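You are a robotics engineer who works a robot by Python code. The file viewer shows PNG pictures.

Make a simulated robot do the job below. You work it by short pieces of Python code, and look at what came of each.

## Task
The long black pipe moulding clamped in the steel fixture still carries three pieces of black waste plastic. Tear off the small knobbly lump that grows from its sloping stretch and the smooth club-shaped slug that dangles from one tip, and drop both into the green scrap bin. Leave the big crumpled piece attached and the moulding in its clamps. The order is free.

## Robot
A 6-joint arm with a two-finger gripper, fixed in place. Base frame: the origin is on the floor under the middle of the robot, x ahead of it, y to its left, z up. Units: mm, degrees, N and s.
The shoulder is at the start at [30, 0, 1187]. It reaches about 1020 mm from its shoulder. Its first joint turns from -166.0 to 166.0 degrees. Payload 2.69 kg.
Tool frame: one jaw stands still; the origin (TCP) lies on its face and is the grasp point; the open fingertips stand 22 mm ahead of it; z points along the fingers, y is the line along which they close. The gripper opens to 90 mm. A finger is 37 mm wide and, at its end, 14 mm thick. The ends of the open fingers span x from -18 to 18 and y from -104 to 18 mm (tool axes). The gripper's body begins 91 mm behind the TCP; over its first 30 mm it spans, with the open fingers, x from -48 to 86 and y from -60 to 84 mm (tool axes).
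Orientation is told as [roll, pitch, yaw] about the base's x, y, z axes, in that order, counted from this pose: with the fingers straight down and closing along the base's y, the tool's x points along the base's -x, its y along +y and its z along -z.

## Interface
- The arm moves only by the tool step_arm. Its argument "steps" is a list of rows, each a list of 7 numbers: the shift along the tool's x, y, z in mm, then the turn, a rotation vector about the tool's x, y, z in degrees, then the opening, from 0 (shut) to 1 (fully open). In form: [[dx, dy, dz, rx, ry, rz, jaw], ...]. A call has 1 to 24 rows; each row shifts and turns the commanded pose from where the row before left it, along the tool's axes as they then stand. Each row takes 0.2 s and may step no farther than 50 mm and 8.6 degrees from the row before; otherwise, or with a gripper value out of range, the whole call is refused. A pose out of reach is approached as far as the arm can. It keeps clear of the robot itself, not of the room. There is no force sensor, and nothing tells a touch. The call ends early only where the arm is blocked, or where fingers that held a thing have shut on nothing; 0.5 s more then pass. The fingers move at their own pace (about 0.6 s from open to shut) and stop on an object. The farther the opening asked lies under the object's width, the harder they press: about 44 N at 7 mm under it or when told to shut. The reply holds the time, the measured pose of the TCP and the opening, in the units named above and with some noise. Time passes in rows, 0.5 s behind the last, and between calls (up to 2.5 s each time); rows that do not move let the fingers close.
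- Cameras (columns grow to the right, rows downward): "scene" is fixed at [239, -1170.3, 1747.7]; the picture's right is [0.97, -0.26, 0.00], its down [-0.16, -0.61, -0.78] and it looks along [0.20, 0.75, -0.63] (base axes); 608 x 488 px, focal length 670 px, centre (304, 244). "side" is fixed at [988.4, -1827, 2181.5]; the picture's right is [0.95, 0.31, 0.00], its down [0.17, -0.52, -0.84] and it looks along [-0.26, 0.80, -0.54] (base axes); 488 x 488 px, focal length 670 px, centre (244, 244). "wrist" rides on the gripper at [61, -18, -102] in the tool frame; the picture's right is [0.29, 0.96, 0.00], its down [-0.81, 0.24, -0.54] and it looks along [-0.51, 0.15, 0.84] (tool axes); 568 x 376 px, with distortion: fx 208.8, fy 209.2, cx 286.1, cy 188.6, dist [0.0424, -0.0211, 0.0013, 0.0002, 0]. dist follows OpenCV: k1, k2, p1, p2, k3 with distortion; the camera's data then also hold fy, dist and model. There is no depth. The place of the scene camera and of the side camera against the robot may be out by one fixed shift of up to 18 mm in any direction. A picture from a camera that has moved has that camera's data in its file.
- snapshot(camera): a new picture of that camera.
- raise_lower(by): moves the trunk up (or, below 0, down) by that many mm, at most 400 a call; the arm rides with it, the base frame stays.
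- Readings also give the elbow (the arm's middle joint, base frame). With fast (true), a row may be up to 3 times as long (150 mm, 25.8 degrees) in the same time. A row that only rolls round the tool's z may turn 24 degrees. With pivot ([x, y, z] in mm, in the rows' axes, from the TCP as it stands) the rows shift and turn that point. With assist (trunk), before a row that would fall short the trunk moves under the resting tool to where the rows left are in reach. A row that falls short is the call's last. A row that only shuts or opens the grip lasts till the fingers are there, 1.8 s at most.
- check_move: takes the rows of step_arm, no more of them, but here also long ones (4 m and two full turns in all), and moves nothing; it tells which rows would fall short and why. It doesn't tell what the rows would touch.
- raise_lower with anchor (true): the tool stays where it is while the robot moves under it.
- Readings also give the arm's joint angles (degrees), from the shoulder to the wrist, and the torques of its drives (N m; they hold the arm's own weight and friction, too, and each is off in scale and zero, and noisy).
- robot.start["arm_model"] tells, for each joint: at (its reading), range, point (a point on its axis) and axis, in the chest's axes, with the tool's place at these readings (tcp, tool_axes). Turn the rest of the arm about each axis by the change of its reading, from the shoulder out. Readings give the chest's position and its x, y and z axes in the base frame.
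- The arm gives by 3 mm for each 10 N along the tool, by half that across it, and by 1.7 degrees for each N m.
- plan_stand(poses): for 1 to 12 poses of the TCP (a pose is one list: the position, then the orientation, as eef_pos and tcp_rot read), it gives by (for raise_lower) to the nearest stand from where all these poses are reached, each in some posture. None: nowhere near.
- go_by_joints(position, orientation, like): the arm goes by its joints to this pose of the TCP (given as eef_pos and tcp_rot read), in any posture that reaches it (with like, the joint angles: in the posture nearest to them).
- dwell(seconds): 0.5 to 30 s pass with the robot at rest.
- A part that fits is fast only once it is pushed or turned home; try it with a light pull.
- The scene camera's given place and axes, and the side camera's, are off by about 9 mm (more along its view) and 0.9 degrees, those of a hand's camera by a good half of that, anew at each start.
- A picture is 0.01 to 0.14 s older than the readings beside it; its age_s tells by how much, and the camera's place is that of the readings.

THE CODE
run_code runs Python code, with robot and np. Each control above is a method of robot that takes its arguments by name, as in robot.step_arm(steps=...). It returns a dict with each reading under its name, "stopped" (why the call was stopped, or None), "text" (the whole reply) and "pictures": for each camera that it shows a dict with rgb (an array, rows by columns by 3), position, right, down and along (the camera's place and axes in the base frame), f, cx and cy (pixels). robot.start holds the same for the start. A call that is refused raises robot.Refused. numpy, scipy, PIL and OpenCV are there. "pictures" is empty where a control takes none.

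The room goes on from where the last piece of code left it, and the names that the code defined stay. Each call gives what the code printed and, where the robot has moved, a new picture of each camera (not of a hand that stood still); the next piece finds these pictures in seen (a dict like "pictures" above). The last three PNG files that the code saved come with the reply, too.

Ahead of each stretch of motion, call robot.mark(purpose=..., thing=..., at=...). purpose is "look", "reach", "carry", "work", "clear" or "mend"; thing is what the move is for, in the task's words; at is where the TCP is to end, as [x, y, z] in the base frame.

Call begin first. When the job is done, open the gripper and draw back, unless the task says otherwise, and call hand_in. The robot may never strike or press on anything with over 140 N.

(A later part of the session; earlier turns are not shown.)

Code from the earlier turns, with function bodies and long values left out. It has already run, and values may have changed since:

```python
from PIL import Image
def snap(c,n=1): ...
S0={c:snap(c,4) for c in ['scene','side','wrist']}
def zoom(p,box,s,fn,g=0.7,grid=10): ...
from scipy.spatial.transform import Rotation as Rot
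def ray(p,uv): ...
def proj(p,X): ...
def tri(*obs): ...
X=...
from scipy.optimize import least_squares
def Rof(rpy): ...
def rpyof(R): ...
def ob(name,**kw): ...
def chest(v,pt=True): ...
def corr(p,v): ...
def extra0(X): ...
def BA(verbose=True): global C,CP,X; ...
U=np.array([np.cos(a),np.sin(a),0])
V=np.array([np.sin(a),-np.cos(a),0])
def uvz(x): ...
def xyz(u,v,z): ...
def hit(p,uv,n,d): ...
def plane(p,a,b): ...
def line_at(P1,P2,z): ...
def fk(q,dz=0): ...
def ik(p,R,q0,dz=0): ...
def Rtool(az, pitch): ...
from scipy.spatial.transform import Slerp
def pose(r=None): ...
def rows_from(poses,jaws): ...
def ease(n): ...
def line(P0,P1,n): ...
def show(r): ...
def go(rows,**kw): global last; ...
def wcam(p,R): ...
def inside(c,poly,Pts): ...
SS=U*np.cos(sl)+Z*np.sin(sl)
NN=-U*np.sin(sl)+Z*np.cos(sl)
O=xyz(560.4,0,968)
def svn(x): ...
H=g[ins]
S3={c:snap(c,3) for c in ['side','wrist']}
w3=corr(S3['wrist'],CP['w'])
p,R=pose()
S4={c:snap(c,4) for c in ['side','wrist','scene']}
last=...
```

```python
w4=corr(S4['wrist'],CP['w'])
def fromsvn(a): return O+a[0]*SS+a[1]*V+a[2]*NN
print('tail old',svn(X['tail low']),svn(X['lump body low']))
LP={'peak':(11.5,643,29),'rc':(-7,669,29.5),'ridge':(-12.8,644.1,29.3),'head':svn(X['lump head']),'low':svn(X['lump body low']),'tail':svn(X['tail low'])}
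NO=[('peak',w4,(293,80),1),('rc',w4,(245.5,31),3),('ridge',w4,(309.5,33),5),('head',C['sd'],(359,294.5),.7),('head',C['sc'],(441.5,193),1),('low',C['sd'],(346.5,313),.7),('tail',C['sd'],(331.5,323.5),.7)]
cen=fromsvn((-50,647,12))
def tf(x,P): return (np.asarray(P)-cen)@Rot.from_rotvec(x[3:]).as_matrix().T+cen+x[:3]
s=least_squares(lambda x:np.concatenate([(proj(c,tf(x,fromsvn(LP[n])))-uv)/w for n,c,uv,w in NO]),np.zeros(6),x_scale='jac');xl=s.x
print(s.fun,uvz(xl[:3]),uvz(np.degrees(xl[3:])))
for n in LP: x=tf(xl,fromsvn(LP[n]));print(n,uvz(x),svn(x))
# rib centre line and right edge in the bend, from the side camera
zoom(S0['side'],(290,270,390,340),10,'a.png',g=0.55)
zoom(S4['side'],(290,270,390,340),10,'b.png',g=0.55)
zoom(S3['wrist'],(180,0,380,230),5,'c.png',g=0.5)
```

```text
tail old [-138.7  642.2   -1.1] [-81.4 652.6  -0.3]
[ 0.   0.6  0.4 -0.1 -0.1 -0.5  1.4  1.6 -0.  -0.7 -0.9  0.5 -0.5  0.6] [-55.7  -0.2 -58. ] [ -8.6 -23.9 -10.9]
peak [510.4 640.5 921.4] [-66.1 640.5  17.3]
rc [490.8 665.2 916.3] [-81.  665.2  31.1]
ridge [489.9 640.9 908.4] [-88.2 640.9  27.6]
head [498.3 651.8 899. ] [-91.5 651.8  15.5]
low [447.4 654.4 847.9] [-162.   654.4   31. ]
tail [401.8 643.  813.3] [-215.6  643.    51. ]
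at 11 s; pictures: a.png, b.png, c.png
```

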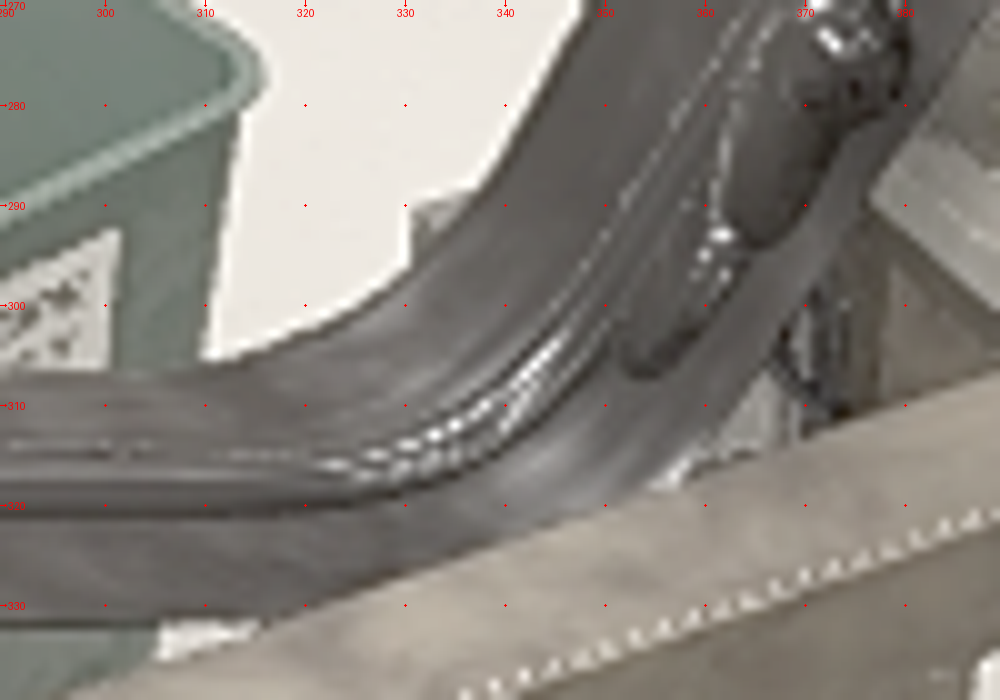

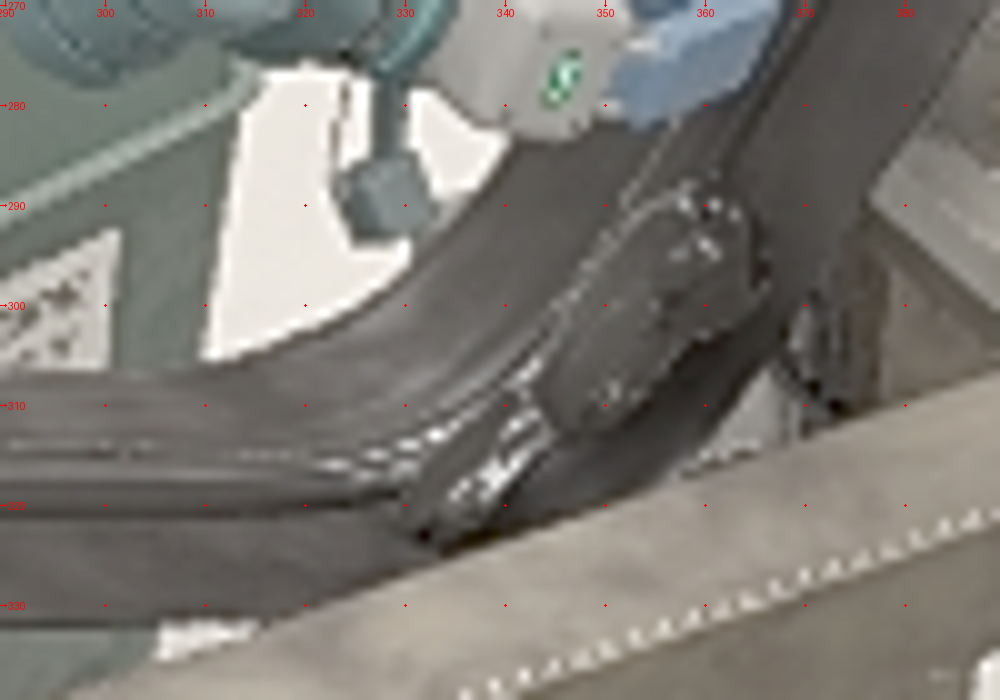

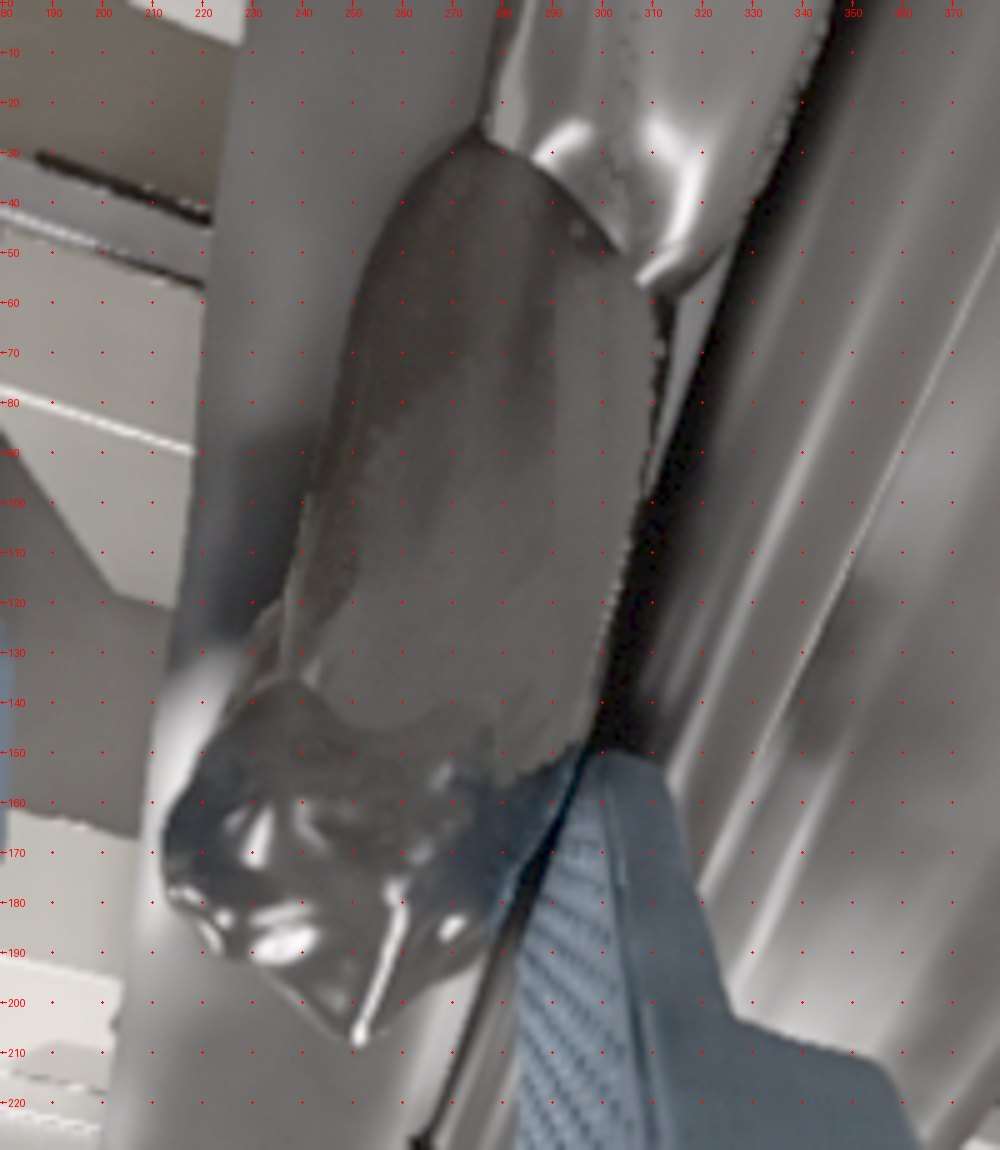

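```python
ribpx=[(379.5,255),(352,296),(346,305),(340,311),(333,315),(325,317),(310,317.5),(290,317.5),(258,317.5),(240,308),(215,297)]
rib=np.array([uvz(hit(C['sd'],uv,V,612)) for uv in ribpx]);print(rib)
ledge=np.array([uvz(hit(C['sd'],uv,V,531)) for uv in [(367,235),(340,285),(331,296),(322,302),(310,306),(290,306.5),(250,307),(212,293)]]);print(ledge)
redge=np.array([uvz(hit(C['sd'],uv,V,679)) for uv in [(371,297),(357,317),(352,322),(314,331.5),(265,332),(212,315)]]);print(redge)
p,R=pose()
for uv in [(328.5,289),(333,291),(330,294),(325,294),(323,288),(331,285)]: print('cam',R.T@(hit(C['sd'],uv,R[:,1],p@R[:,1]-25)-p))
for uv in [(318,243),(335,249),(348,259),(336,252)]: print('box',R.T@(hit(C['sd'],uv,R[:,1],p@R[:,1]+60)-p))
SIL3=[(275,26),(286,31),(304,51),(312,62),(311,85),(305,112),(298,147),(290,163),(280,180),(275,191),(263,198),(251,209),(237,196),(222,190),(213,178),(212,163),(220,145),(232,122),(238,110),(245,75),(252,48),(262,34)]
HP=O+H[:,:1]*SS+H[:,1:2]*V+H[:,2:]*NN
k=inside(w3,SIL3,HP)&(H[:,2]>-6)&(H[:,2]<34);HP=HP[k];H2=H[k]
HN=tf(xl,HP);HU=np.stack([HN@U,HN@V,HN[:,2]],1)
from PIL import ImageDraw
def drawplan(Gs):
    im=Image.new('RGB',(1400,1000),'white');d=ImageDraw.Draw(im);f=lambda u,z:((u-230)*4,(1020-z)*4)
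    for q_ in HU[np.argsort(-HU[:,1])]:
        c=int(np.clip((q_[1]-624)*10,0,220));x,y=f(q_[0],q_[2]);d.rectangle([x-2,y-2,x+2,y+2],fill=(c,c,c))
    d.line([f(a[0],a[2]) for a in rib],fill='blue',width=2)
    for a in rib: x,y=f(a[0],a[2]);d.ellipse([x-52,y-52,x+52,y+52],outline='blue')
    d.line([f(a[0],a[2]) for a in ledge],fill='green');d.line([f(a[0],a[2]) for a in redge],fill='orange')
    for G,R in Gs:
        for poly in ([(18,0,22),(-18,0,22),(-18,0,-91),(18,0,-91),(18,0,22)],[(70,0,-91),(110,0,-91),(110,0,-145),(70,0,-145),(70,0,-91)]):
            d.line([f(*uvz(G+R@t)[[0,2]]) for t in poly],fill='red')
    im.save('a.png')
for s_ in (-30,-40,-50,-60):
    h=HU[H2[:,0]==s_];print(s_,h[h[:,1]<h[:,1].min()+1].mean(0),h[h[:,1]>h[:,1].max()-1].mean(0))
drawplan([(xyz(460,622,875),Rtool(45.3,45))])
```

```text
[[ 591.   612.  1002.3]
 [ 498.3  612.   870.9]
 [ 477.7  612.   841.4]
 [ 455.8  612.   824.5]
 [ 429.2  612.   817.7]
 [ 398.1  612.   821. ]
 [ 340.   612.   840.4]
 [ 265.1  612.   868.2]
 [ 151.5  612.   910.3]
 [  91.   612.   968.4]
 [  11.9  612.  1036.4]]
[[ 597.7  531.  1030.9]
 [ 507.5  531.   859.4]
 [ 474.4  531.   824.8]
 [ 439.5  531.   811.8]
 [ 392.3  531.   811.8]
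 [ 314.2  531.   837.8]
 [ 166.9  531.   888.6]
 [  38.7  531.   987.4]]
[[ 520.6  679.   904.1]
 [ 473.8  679.   840.8]
 [ 456.   679.   827.1]
 [ 312.5  679.   843.5]
 [ 138.9  679.   908.7]
 [ -28.8  679.  1034. ]]
cam [  63.5  -25.  -123.8]
cam [  68.9  -25.  -101.9]
cam [  80.3  -25.  -108.2]
cam [  81.9  -25.  -128.3]
cam [  61.9  -25.  -147.5]
cam [  49.   -25.  -121.4]
box [ -45.9   60.  -162.4]
box [-34.3  60.  -84.2]
box [ -6.4  60.  -11. ]
box [-24.7  60.  -74.4]
-30 [486.7 627.9 882.8] [485.6 666.4 882.5]
-40 [479.1 627.2 876.1] [477.9 663.8 876.3]
-50 [471.4 628.2 869.6] [471.1 664.7 868.4]
-60 [464.7 630.7 861.5] [463.5 664.6 861.7]
at 11 s; pictures: a.png
```

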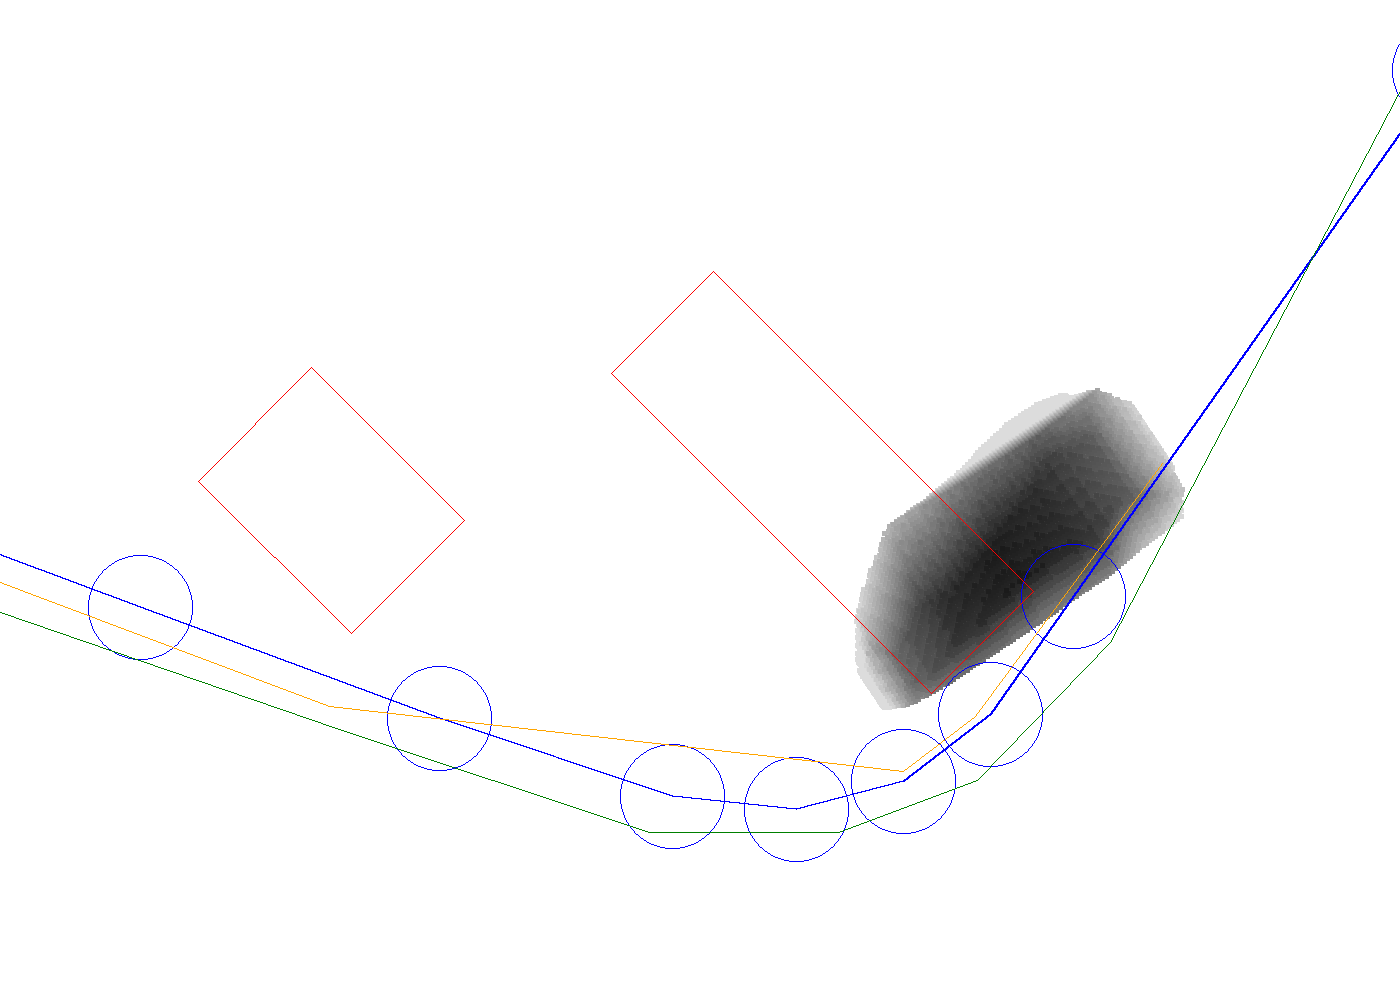

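```python
def bez(ctrl,Ra,Rb,n,rs=None):
    from math import comb
    ctrl=np.array(ctrl);m=len(ctrl)-1;t=np.linspace(0,1,400)
    Pp=sum(comb(m,i)*((1-t)**(m-i)*t**i)[:,None]*ctrl[i] for i in range(m+1))
    L=np.r_[0,np.cumsum(np.linalg.norm(np.diff(Pp,axis=0),axis=1))];L/=L[-1]
    sl=Slerp([0,1],Rot.from_matrix([Ra,Rb]))
    return [(np.array([np.interp(s,L,Pp[:,k]) for k in range(3)]),sl(float(np.clip(rs(s) if rs else s,0,1))).as_matrix()) for s in ease(n)]
R2=Rtool(45.3,41); R2=R2@Rot.from_rotvec([np.radians(-9),0,0]).as_matrix()
print([uvz(R2[:,i]*100) for i in range(3)])
cen2=xyz(473,646,870.5)   # middle of the lump's body
G2=cen2+R2@[0,22,-9]
pre2=G2-52*R2[:,2]
p,R=pose()
ps=bez([p,p+45*NN-30*SS,pre2],R,R2,8)
q=last['joint angles']
for a,b in ps: q,e=ik(a,b,q);print(svn(a),svn(a+b@[18,0,22]),svn(a+b@[18,-50,20]),q)
rows=rows_from(ps,[.15,.3,.45,.62,.62,.62,.62,.62])
print(robot.check_move(steps=rows)['text'])
robot.mark(purpose='mend',thing='small knobbly lump',at=[float(v) for v in pre2])
go(rows)
S5={c:snap(c,4) for c in ['side','wrist']}
zoom(S5['wrist'],(180,0,380,230),5,'a.png',g=0.5)
zoom(S5['side'],(290,250,390,340),10,'b.png',g=0.55)
```

```text
[array([-65.6,   0. , -75.5]), array([-11.8, -98.8,  10.3]), array([ 74.5, -15.6, -64.8])]
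[-19.2 626.5  46.4] [-33.9 626.2  22. ] [-34.  676.2  23.2] [  20.6   65.     0.    72.3   88.9   57.1 -131.6]
[-23.  626.5  51.6] [-38.1 626.   27.5] [-38.1 676.   28.2] [  21.    64.6    0.    72.5   87.3   57.1 -130.7]
[-32.2 626.8  61.7] [-48.2 625.8  38.2] [-48.2 675.9  38.1] [  21.9   64.1    0.    72.7   83.9   57.2 -128.8]
[-46.9 627.5  72.6] [-64.  626.   49.8] [-64.1 676.   48.6] [  23.    63.9    0.    72.5   79.4   57.4 -126.3]
[-63.6 628.6  79.9] [-81.7 626.7  58.1] [-81.9 676.6  55.7] [  23.9   64.4    0.    71.6   75.1   57.6 -123.9]
[-81.4 630.1  84. ] [-100.5  627.6   63.1] [-100.9  677.6   59.6] [  24.7   65.3    0.    70.2   70.9   57.8 -121.4]
[-99.6 631.8  85.4] [-119.6  628.9   65.5] [-120.2  678.7   60.9] [  25.1   66.6    0.    68.3   66.8   58.1 -118.8]
[-113.3  633.2   85. ] [-134.   629.9   65.9] [-134.8  679.6   60.5] [  25.4   67.8    0.    66.6   63.7   58.4 -116.8]
[-119.6  633.8   84.5] [-140.7  630.4   65.7] [-141.6  680.1   60. ] [  25.5   68.4    0.    65.7   62.3   58.6 -115.8]
every row is in reach
None t 12.9 pos [749.1, -145.6, 911.4] uvz [423.4 634.9 911.4] rot [9.3, -49.1, 45.4] open 56.1 
 q [25.7, 67.8, 0.0, 66.8, 62.5, 58.6, -116.6] tau [-1.63, -49.67, -0.87, -9.3, 0.98, 0.72, 0.14] chest [5.3, -1.9, 1186.2]
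at 13 s; pictures: scene, wrist, side, a.png, b.png
```

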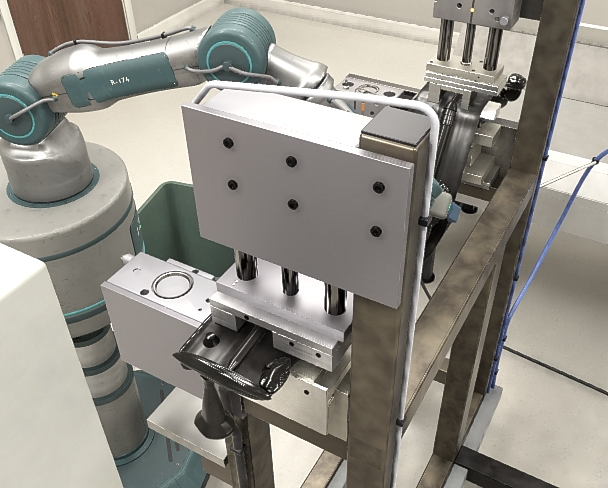

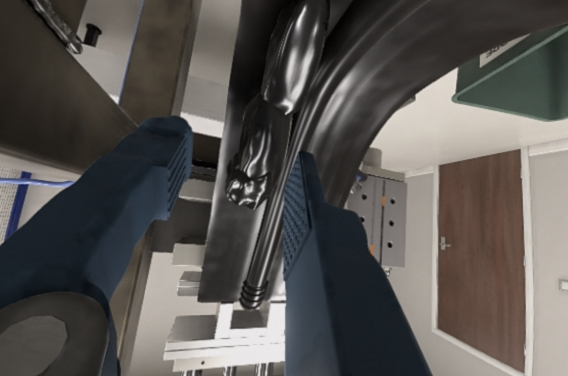

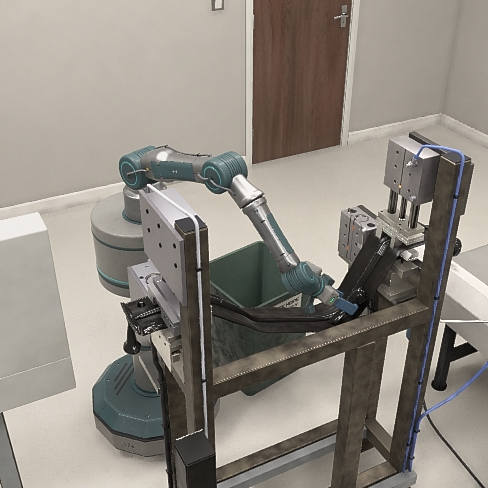

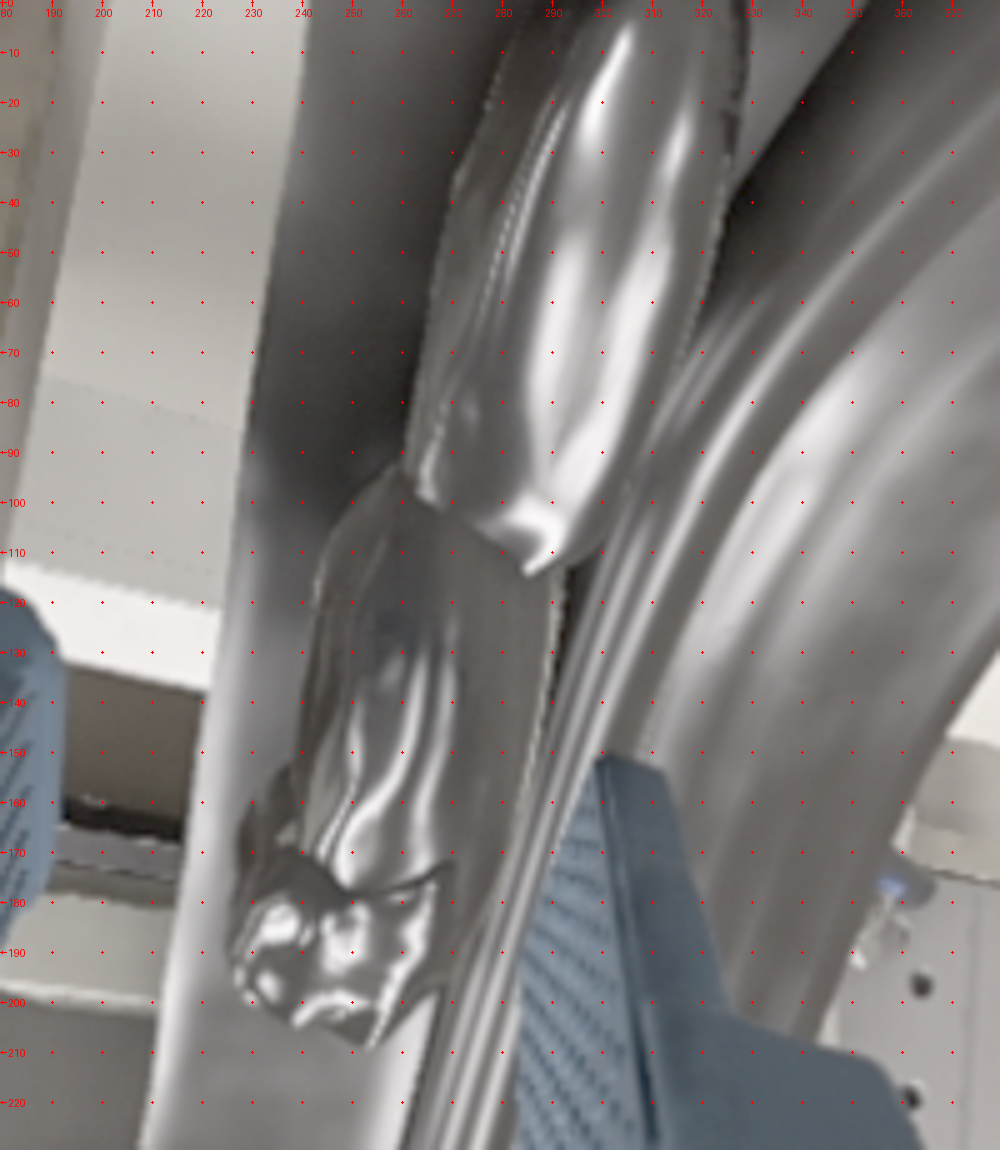

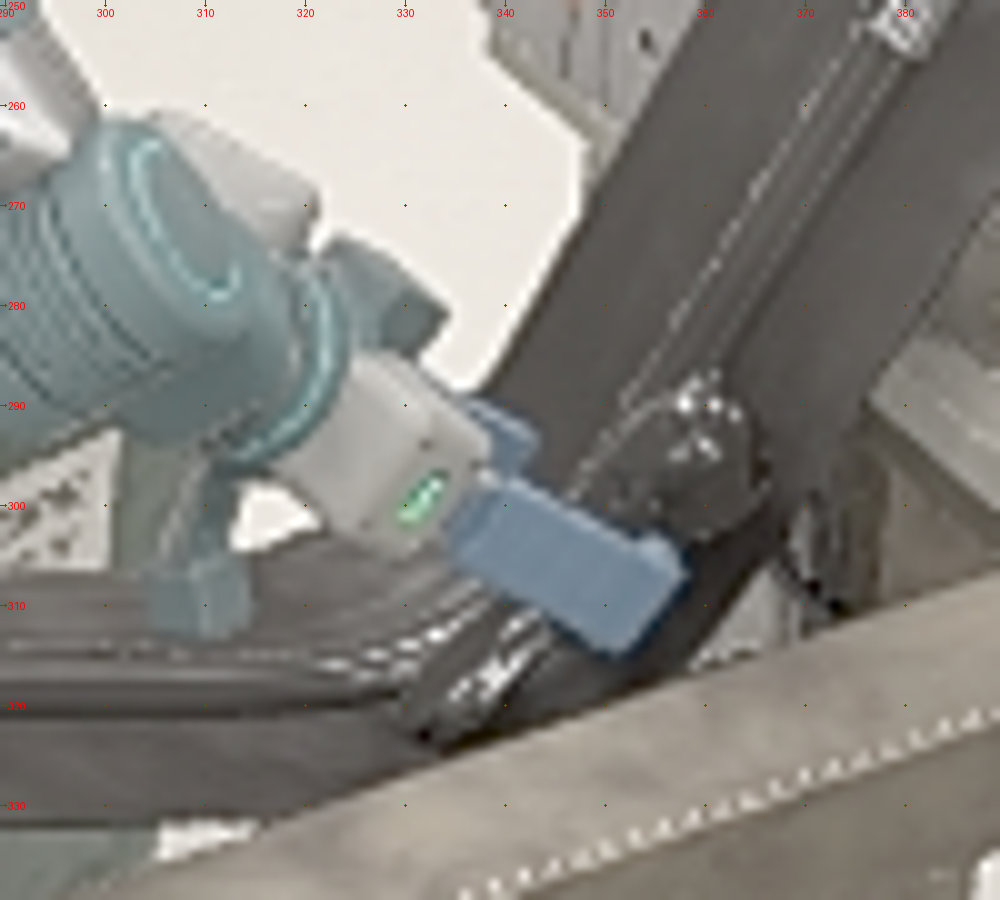

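```python
w5=corr(S5['wrist'],CP['w'])
x,e=tri((C['w1'],(169,38)),(C['w2'],(282.5,41)),(w3,(276,27)));LP['notchR']=svn(x);print(svn(x),e)
x,e=tri((C['w1'],(187,49)),(C['w2'],(301,59)),(w3,(307,56.5)));LP['tailtip']=svn(x);print(svn(x),e)
NO+= [('peak',w5,(253.5,209.5),1),('rc',w5,(225.5,191),2),('notchR',w5,(260,92.5),2),('tailtip',w5,(284.5,114.5),1)]
s=least_squares(lambda x:np.concatenate([(proj(c,tf(x,fromsvn(LP[n])))-uv)/w for n,c,uv,w in NO]),xl,x_scale='jac');xl=s.x
print(s.fun,uvz(xl[:3]),uvz(np.degrees(xl[3:])))
HN=tf(xl,HP)
SIL5=[(260,92),(270,100),(285,112),(292,114),(291,135),(287,155),(281,176),(274,191),(265,197),(253.5,210),(238,205),(227,200),(225,188),(227,165),(233,156),(239,150),(240,130),(243,110),(250,99)]
k=inside(w5,SIL5,HN);print(k.mean())
HT=(HN[k]-G2)@R2
for x0 in range(-36,37,9):
    h=HT[abs(HT[:,0]-x0)<1]
    if len(h): print(x0,'fixed side',h[h[:,1]>h[:,1].max()-1].mean(0),'moving side',h[h[:,1]<h[:,1].min()+1].mean(0))
for n in LP: print(n,R2.T@(tf(xl,fromsvn(LP[n]))-G2))
for s_ in (-100,-120,-140,-160): print('rib',R2.T@(fromsvn((s_,612.3,-1))-G2),'edge',R2.T@(fromsvn((s_,679,-1))-G2))
p,R=pose();print('now',R2.T@(p-G2))
# cross-section of the body from the separate views, old pose
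im=Image.new('RGB',(1200,700),'white');d=ImageDraw.Draw(im)
for j,x0 in enumerate((-12,12)):
    for h in HT[abs(HT[:,0]-x0)<1.5]:
        a_,b_=j*600+450+h[1]*8,300+h[2]*8;d.rectangle([a_-4,b_-4,a_+4,b_+4],fill='black')
    d.rectangle([j*600+450,0,j*600+450+14*8,300+22*8],outline='red')
im.save('a.png')
```

```text
[-83.  653.6   2.6] [array([-0.1,  0.4]), array([0.6, 0.4]), array([-0.5, -1.6])]
[-75.6 634.4   2.3] [array([ 0.1, -0.4]), array([-0.2,  0.5]), array([-0.2, -0.1])]
[-0.6  1.7 -1.3 -1.2 -2.1 -0.2  1.1  1.4 -0.7 -0.9 -0.9  0.5 -0.5  1.1  1.8 -2.1  0.7  0.3 -0.6  2.3  0.7 -1.1] [-58.4   3.1 -54.6] [  0.6 -29.1  10.4]
0.9962949395572767
-36 fixed side [-35.8  -3.6  13.8] moving side [-35.9 -44.3  13.8]
-27 fixed side [-27.2  -2.1  13. ] moving side [-26.9 -42.9  11.6]
-18 fixed side [-18.2  -2.2   9. ] moving side [-18.1 -41.3   9.5]
-9 fixed side [-9.1 -2.8  5.9] moving side [ -8.9 -39.7   4.2]
0 fixed side [-0.3 -3.4  4.6] moving side [  0.1 -40.3   4.1]
9 fixed side [ 8.7 -5.1  3.5] moving side [  9.2 -41.2   3.3]
18 fixed side [17.6 -7.9  3.8] moving side [ 18.3 -41.1   0.8]
27 fixed side [ 26.2 -11.7   4.1] moving side [ 27.  -38.3  -1.4]
peak [-63.2 -15.8   3.9]
rc [-48.  -43.1  -3. ]
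ridge [-40.8 -18.6  -5.1]
head [-38.  -26.3   9.4]
low [ 33.  -32.4  -1.9]
tail [ 87.5 -26.  -21.6]
notchR [ 33.4 -33.4  -5.1]
tailtip [ 28.1 -13.8  -2.4]
rib [-32.2   8.5  32. ] edge [-32.2 -57.4  21.6]
rib [-12.4   8.   34.9] edge [-12.4 -57.9  24.5]
rib [ 7.4  7.5 37.9] edge [  7.4 -58.3  27.5]
rib [27.1  7.1 40.9] edge [ 27.1 -58.8  30.4]
now [  1.7  -1.  -52.7]
at 13 s; pictures: a.png
```

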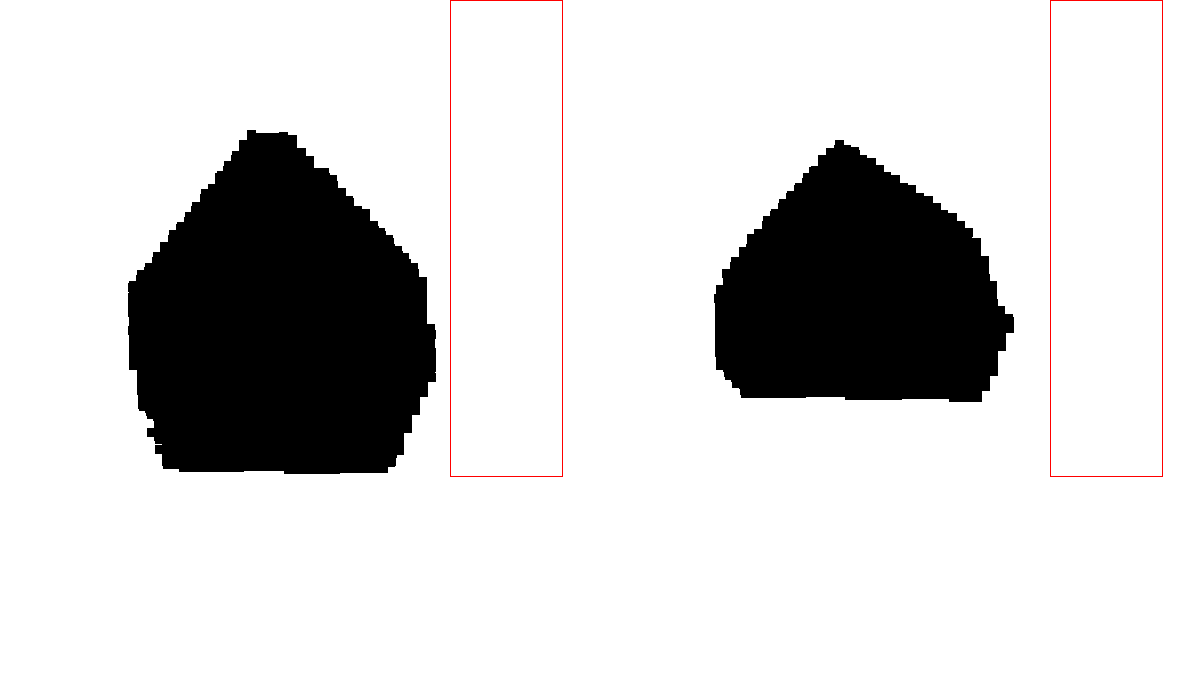

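```python
G2b=G2+R2@[3,0.3,-1.5]; R2b=R2@Rot.from_rotvec([0,0,np.radians(-3)]).as_matrix()
robot.mark(purpose='mend',thing='small knobbly lump',at=[float(v) for v in G2b+R2b@[0,-2.5,0]])
rows=rows_from(line(pose(),(G2b,R2b),7),[.62,.62,.58,.58,.54,.54,.54])
go(rows);print(R2.T@(pose()[0]-G2))
zoom(snap('wrist',3),(160,0,380,260),4,'a.png',g=0.5,grid=20)
```

```text
None t 14.8 pos [767.9, -113.3, 876.7] uvz [459.6 625.5 876.7] rot [5.2, -49.2, 50.1] open 48.0 
 q [22.4, 71.8, 0.0, 63.9, 64.9, 55.6, -119.7] tau [0.27, -50.31, 0.64, -8.63, 0.92, 0.64, -0.07] chest [5.4, -1.6, 1186.2]
[ 4.1  0.4 -1.8]
at 15 s; pictures: scene, wrist, side, a.png
```

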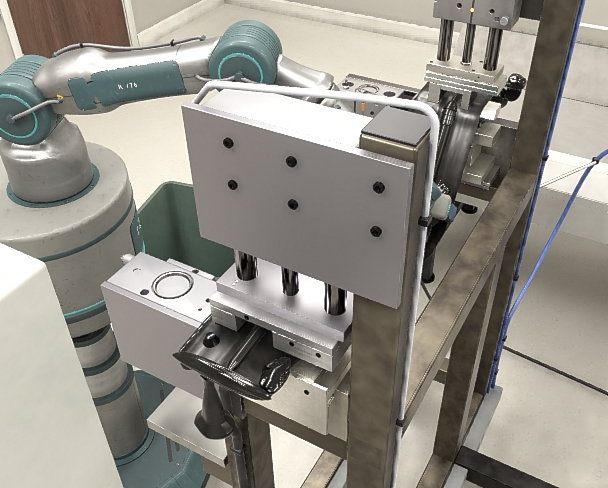

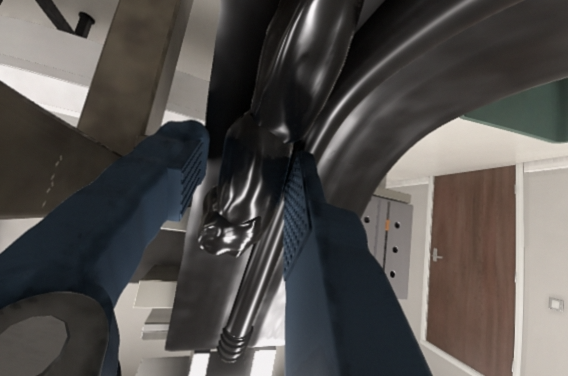

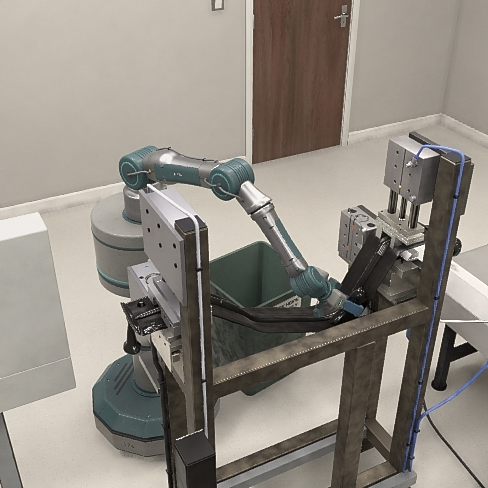

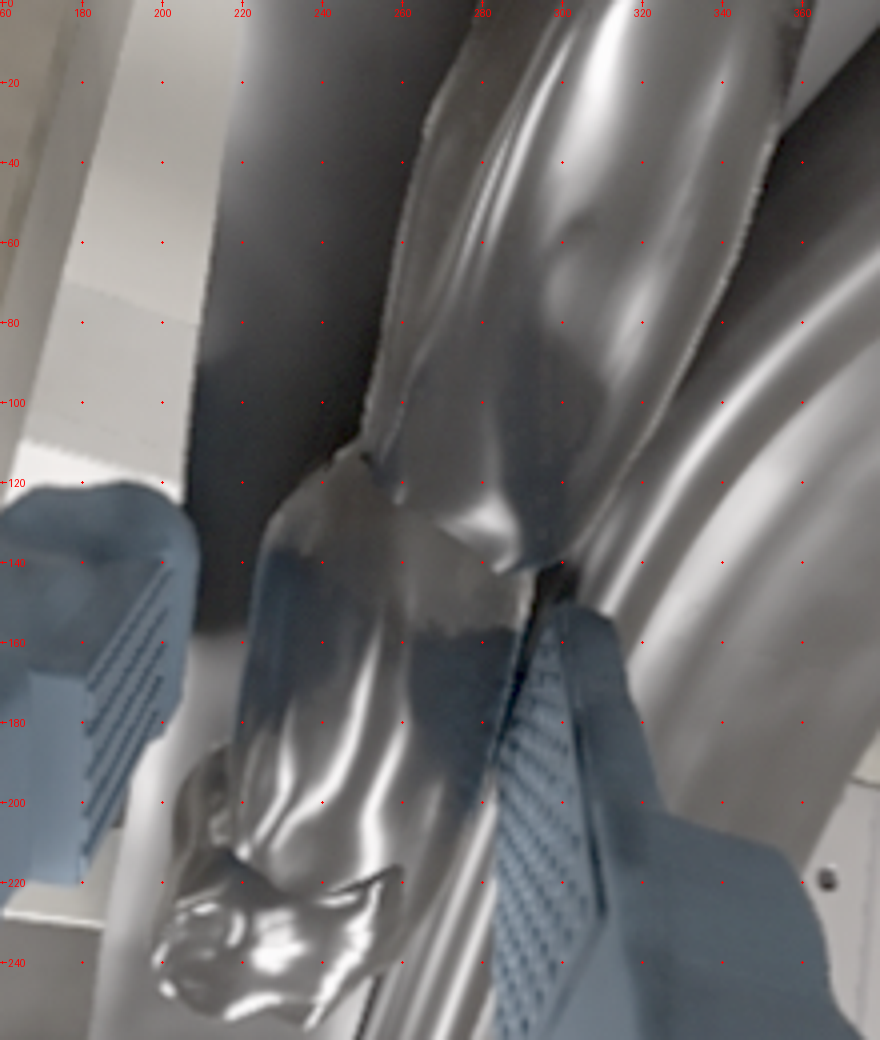

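```python
go([[0,-1.2,1.2,0,0,0,.48],[0,-.8,.5,0,0,0,.43],[0,0,0,0,0,0,.38],[0,0,0,0,0,0,.33],[0,0,0,0,0,0,.22]]);print(R2.T@(pose()[0]-G2))
zoom(snap('wrist',3),(160,0,380,260),4,'a.png',g=0.5,grid=20)
```

```text
None t 16.6 pos [772.6, -113.3, 876.4] uvz [462.9 628.9 876.4] rot [5.7, -49.1, 49.9] open 30.6 
 q [22.3, 72.5, 0.0, 62.4, 64.3, 56.1, -118.5] tau [-1.25, -49.68, 0.37, -9.89, 0.94, 0.75, -0.05] chest [5.5, -1.6, 1186.2]
[ 2.2 -3.3  0.3]
at 17 s; pictures: scene, wrist, side, a.png
```

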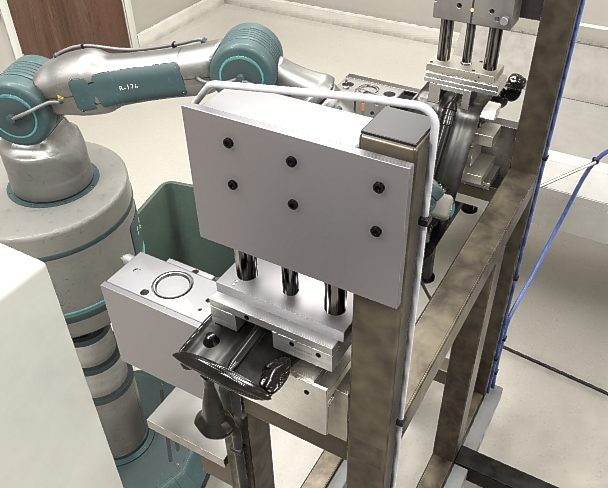

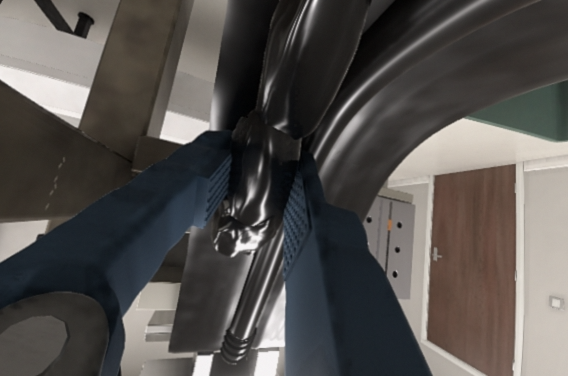

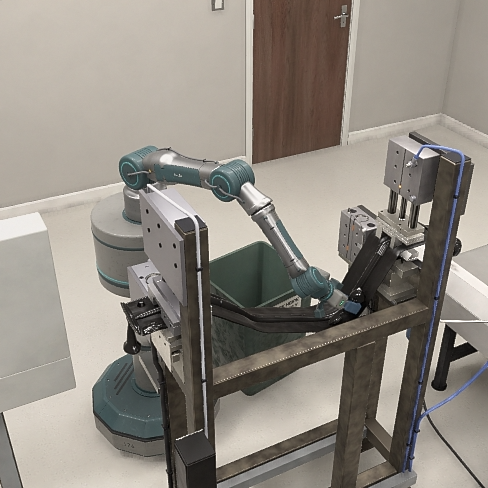

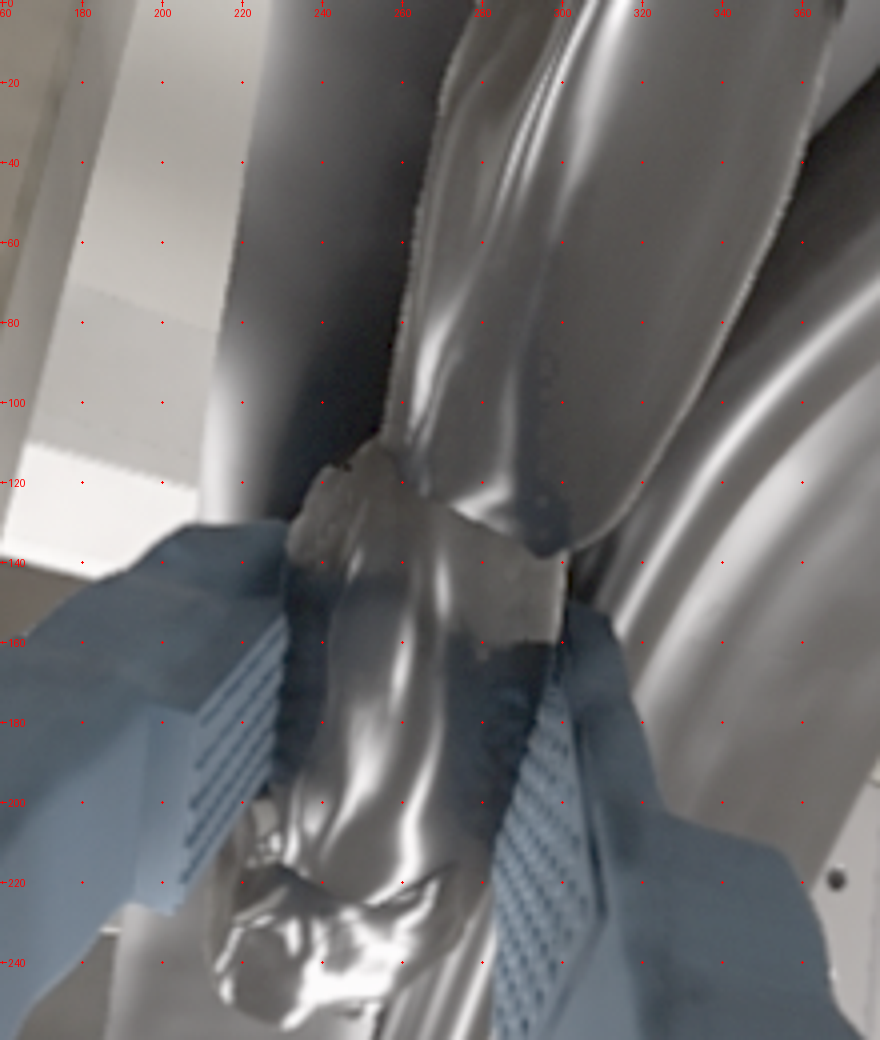

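```python
BIN=np.array([298.,440,640]); 
robot.mark(purpose='carry',thing='small knobbly lump',at=[float(v) for v in BIN])
p,R=pose()
go(rows_from(line((p,R),(p+xyz(-22,0,36),R),4),[.22]*4))
zoom(snap('wrist',3),(160,0,380,260),4,'a.png',g=0.5,grid=20)
```

```text
None t 17.8 pos [755.7, -127.7, 912.8] uvz [440.8 627.  912.8] rot [5.5, -49.1, 49.7] open 30.6 
 q [24.1, 67.2, 0.0, 67.8, 63.4, 57.1, -119.2] tau [-0.43, -48.16, -0.18, -10.3, 0.92, 0.92, -0.04] chest [5.3, -1.8, 1186.2]
at 18 s; pictures: scene, wrist, side, a.png
```

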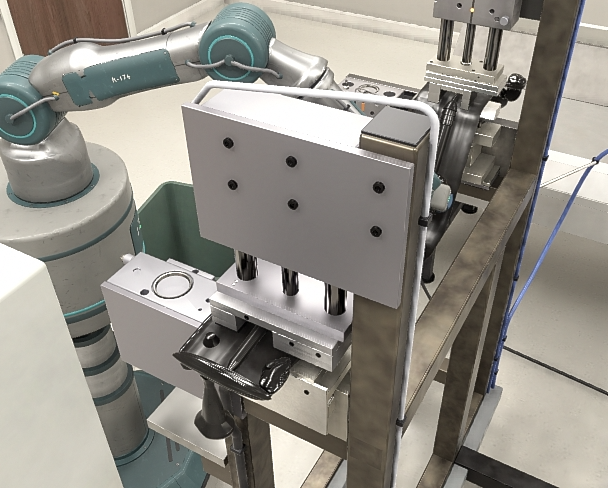

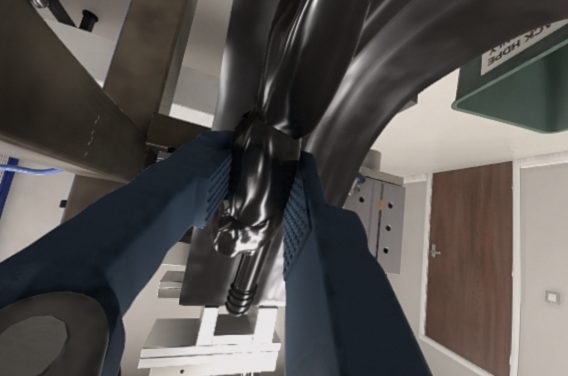

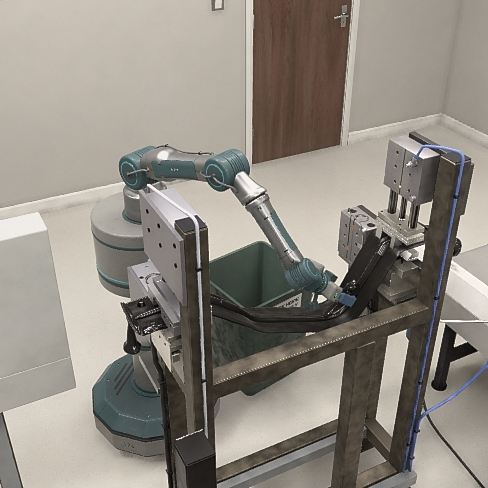

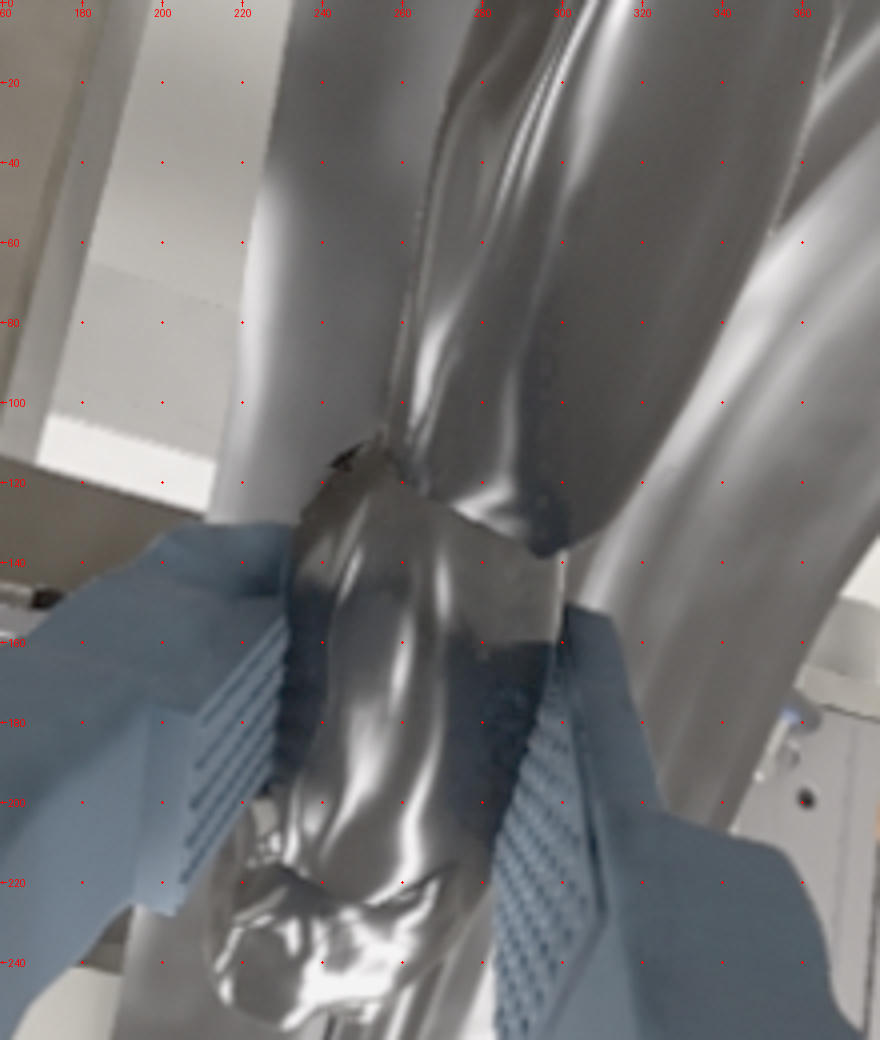

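```python
BOX={'farcyl':((615,280,800),(760,520,1020)),'farshelf':((540,290,600),(760,530,720)),'farclamp':((595,520,900),(760,820,1440)),
'nearcyl':((-150,275,800),(-40,520,1010)),'nearshelf':((-160,290,600),(20,530,720)),'nearclamp':((-180,520,900),(-40,820,1440)),'nearleg':((-175,440,0),(-60,820,900)),
'tip':((-248,528,1030),(-160,695,1075)),'panel':((-900,480,845),(-402,585,1366)),'beam':((-150,757,860),(690,815,920)),'low':((150,528,790),(480,682,840)),'low2':((140,528,820),(300,682,900)),'low3':((-40,528,880),(150,682,1050))}
HAND=[(x,y,z) for x in(-18,18) for y,z in((14,22),(-104,0),(-75,20),(40,-20))]+[(x,y,z) for x in(-48,30) for y in(-65,84) for z in(-91,-170)]+[(88,y,z) for y in(-45,5) for z in(-91,-150)]
def clear(q,extra=(),dz=0):
    p,R,pj,ax=fk(q,dz);P=[(p+R@np.array(t),0) for t in list(HAND)+list(extra)]
    for t in np.linspace(0,1,8): P+= [(pj[3]+(pj[5]-pj[3])*t,48),(pj[1]+(pj[3]-pj[1])*t,60)]
    for s in(-1,1): P+=[(pj[5]+ax[5]*s*25,50),(pj[3]+ax[3]*s*35,65)]
    best=(1e9,'')
    Pu=np.array([uvz(a) for a,_ in P]);r=np.array([b for _,b in P])
    for n,(lo,hi) in BOX.items():
        d=np.linalg.norm(np.maximum(np.maximum(np.array(lo)-Pu,Pu-np.array(hi)),0),axis=1)-r
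        if d.min()<best[0]: best=(round(d.min()),n,int(d.argmin()))
    nh=len(HAND)+len(extra)
    return best,round(np.hypot(Pu[:nh,0],Pu[:nh,1]).min())
def audit(ps,q,extra=()):
    for a,b in ps: q,e=ik(a,b,q);print(uvz(a),q,round(e,1),clear(q,extra))
    rows=np.array(rows_from(ps,[0]*(len(ps)-1)));print('max step',np.linalg.norm(rows[:,:3],axis=1).max(),np.linalg.norm(rows[:,3:6],axis=1).max());return q
p,R=pose();BIN=np.array([300.,450,640]);RB=Rtool(55,90)
ps=bez([p,xyz(400,560,1080),xyz(450,60,1000),BIN],R,RB,22)
audit(ps,last['joint angles'],[(95,-22,-22),(-65,-15,5)])
rows=rows_from(ps,[.22]*22);print(robot.check_move(steps=rows)['text'])
```

```text
[440.8 627.  912.8] [  24.    68.1    0.    66.3   63.    57.2 -118.2] 0.0 ((14, 'low', 20), 638)
[437.5 620.1 926.6] [  23.8   65.4    0.    69.3   62.3   56.6 -118. ] 0.0 ((25, 'low2', 18), 630)
[431.9 598.8 952. ] [  23.2   59.7    0.    76.4   61.6   54.6 -118.2] 0.0 ((50, 'low2', 16), 610)
[427.7 561.  975.6] [  21.6   52.6    0.    86.    61.5   51.1 -119.1] 0.0 ((54, 'low2', 20), 576)
[426.3 518.2 989.3] [  19.4   46.7    0.    95.    62.2   47.1 -120.1] 0.0 ((61, 'low2', 20), 540)
[426.9 473.7 995.4] [  16.6   41.8    0.   103.    63.6   42.8 -121. ] 0.0 ((71, 'low2', 20), 504)
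[428.9 428.7 996. ] [  13.2   37.9    0.   110.    65.7   38.4 -121.8] 0.0 ((97, 'low2', 20), 472)
[431.9 384.  992.2] [   9.2   34.9    0.   116.2   68.7   33.9 -122.8] 0.0 ((125, 'farcyl', 21), 442)
[435.8 339.8 984.6] [   4.5   32.8    0.   121.4   72.7   29.3 -124.1] 0.0 ((120, 'farcyl', 21), 417)
[440.4 296.4 973.6] [  -0.8   31.7    0.   125.7   78.3   24.9 -126. ] 0.0 ((114, 'farcyl', 21), 397)
[445.6 253.9 959.7] [  -6.6   31.6    0.   128.9   85.7   20.8 -129.1] 0.0 ((109, 'farcyl', 21), 382)
[451.4 212.5 943.1] [ -12.8   32.5    0.   131.1   95.3   17.2 -133.6] 0.0 ((118, 'farcyl', 21), 373)
[457.6 172.4 923.7] [ -19.3   34.4    0.   132.1  106.9   14.2 -139.8] 0.0 ((125, 'farcyl', 1), 370)
[464.3 133.6 901.8] [ -25.7   37.2    0.   131.8  119.6   11.9 -146.8] 0.0 ((127, 'farcyl', 1), 365)
[471.5  96.5 877.5] [ -32.    40.7    0.   130.4  131.8   10.1 -153.3] 0.0 ((138, 'farcyl', 1), 362)
[479.   61.1 850.7] [ -37.7   44.8    0.   127.8  141.9    8.3 -158.1] 0.0 ((157, 'farcyl', 1), 365)
[486.8  27.7 821.5] [ -42.9   49.3    0.   124.   149.     6.3 -160.2] 0.0 ((179, 'farcyl', 1), 372)
[495.   -3.4 790.1] [ -47.4   54.2    0.   119.3  151.     3.8 -157.9] 0.0 ((203, 'farcyl', 1), 383)
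[503.5 -32.1 756.5] [ -51.2   59.4    0.   113.6  119.6    1.1 -122.9] 0.0 ((222, 'farshelf', 5), 398)
[512.1 -58.2 720.8] [-54.4  64.9   0.  107.    6.5   3.   -6.9] 0.0 ((244, 'farshelf', 5), 414)
[521.  -81.3 683.3] [-56.9  70.7   0.   99.4   0.5   7.2   1.6] 0.0 ((255, 'nearcyl', 23), 432)
[527.7 -96.7 654. ] [-58.4  75.4   0.   93.   -0.   10.7   3.5] 0.0 ((255, 'nearcyl', 23), 441)
[ 530.9 -103.3  640. ] [-59.1  77.6   0.   89.8  -0.   12.5   4.1] 0.0 ((255, 'nearcyl', 23), 446)
max step 45.00442931139036 2.445634061623373
would fall short: row 19, 20, 21 (row 19: the arm can't take that pose from this posture; short by 31.0 mm and 2.0 degrees; another posture of the arm reaches the last pose; with assist the robot looks for a place from which the rows are in reach)
at 18 s; pictures: scene, wrist, side
```

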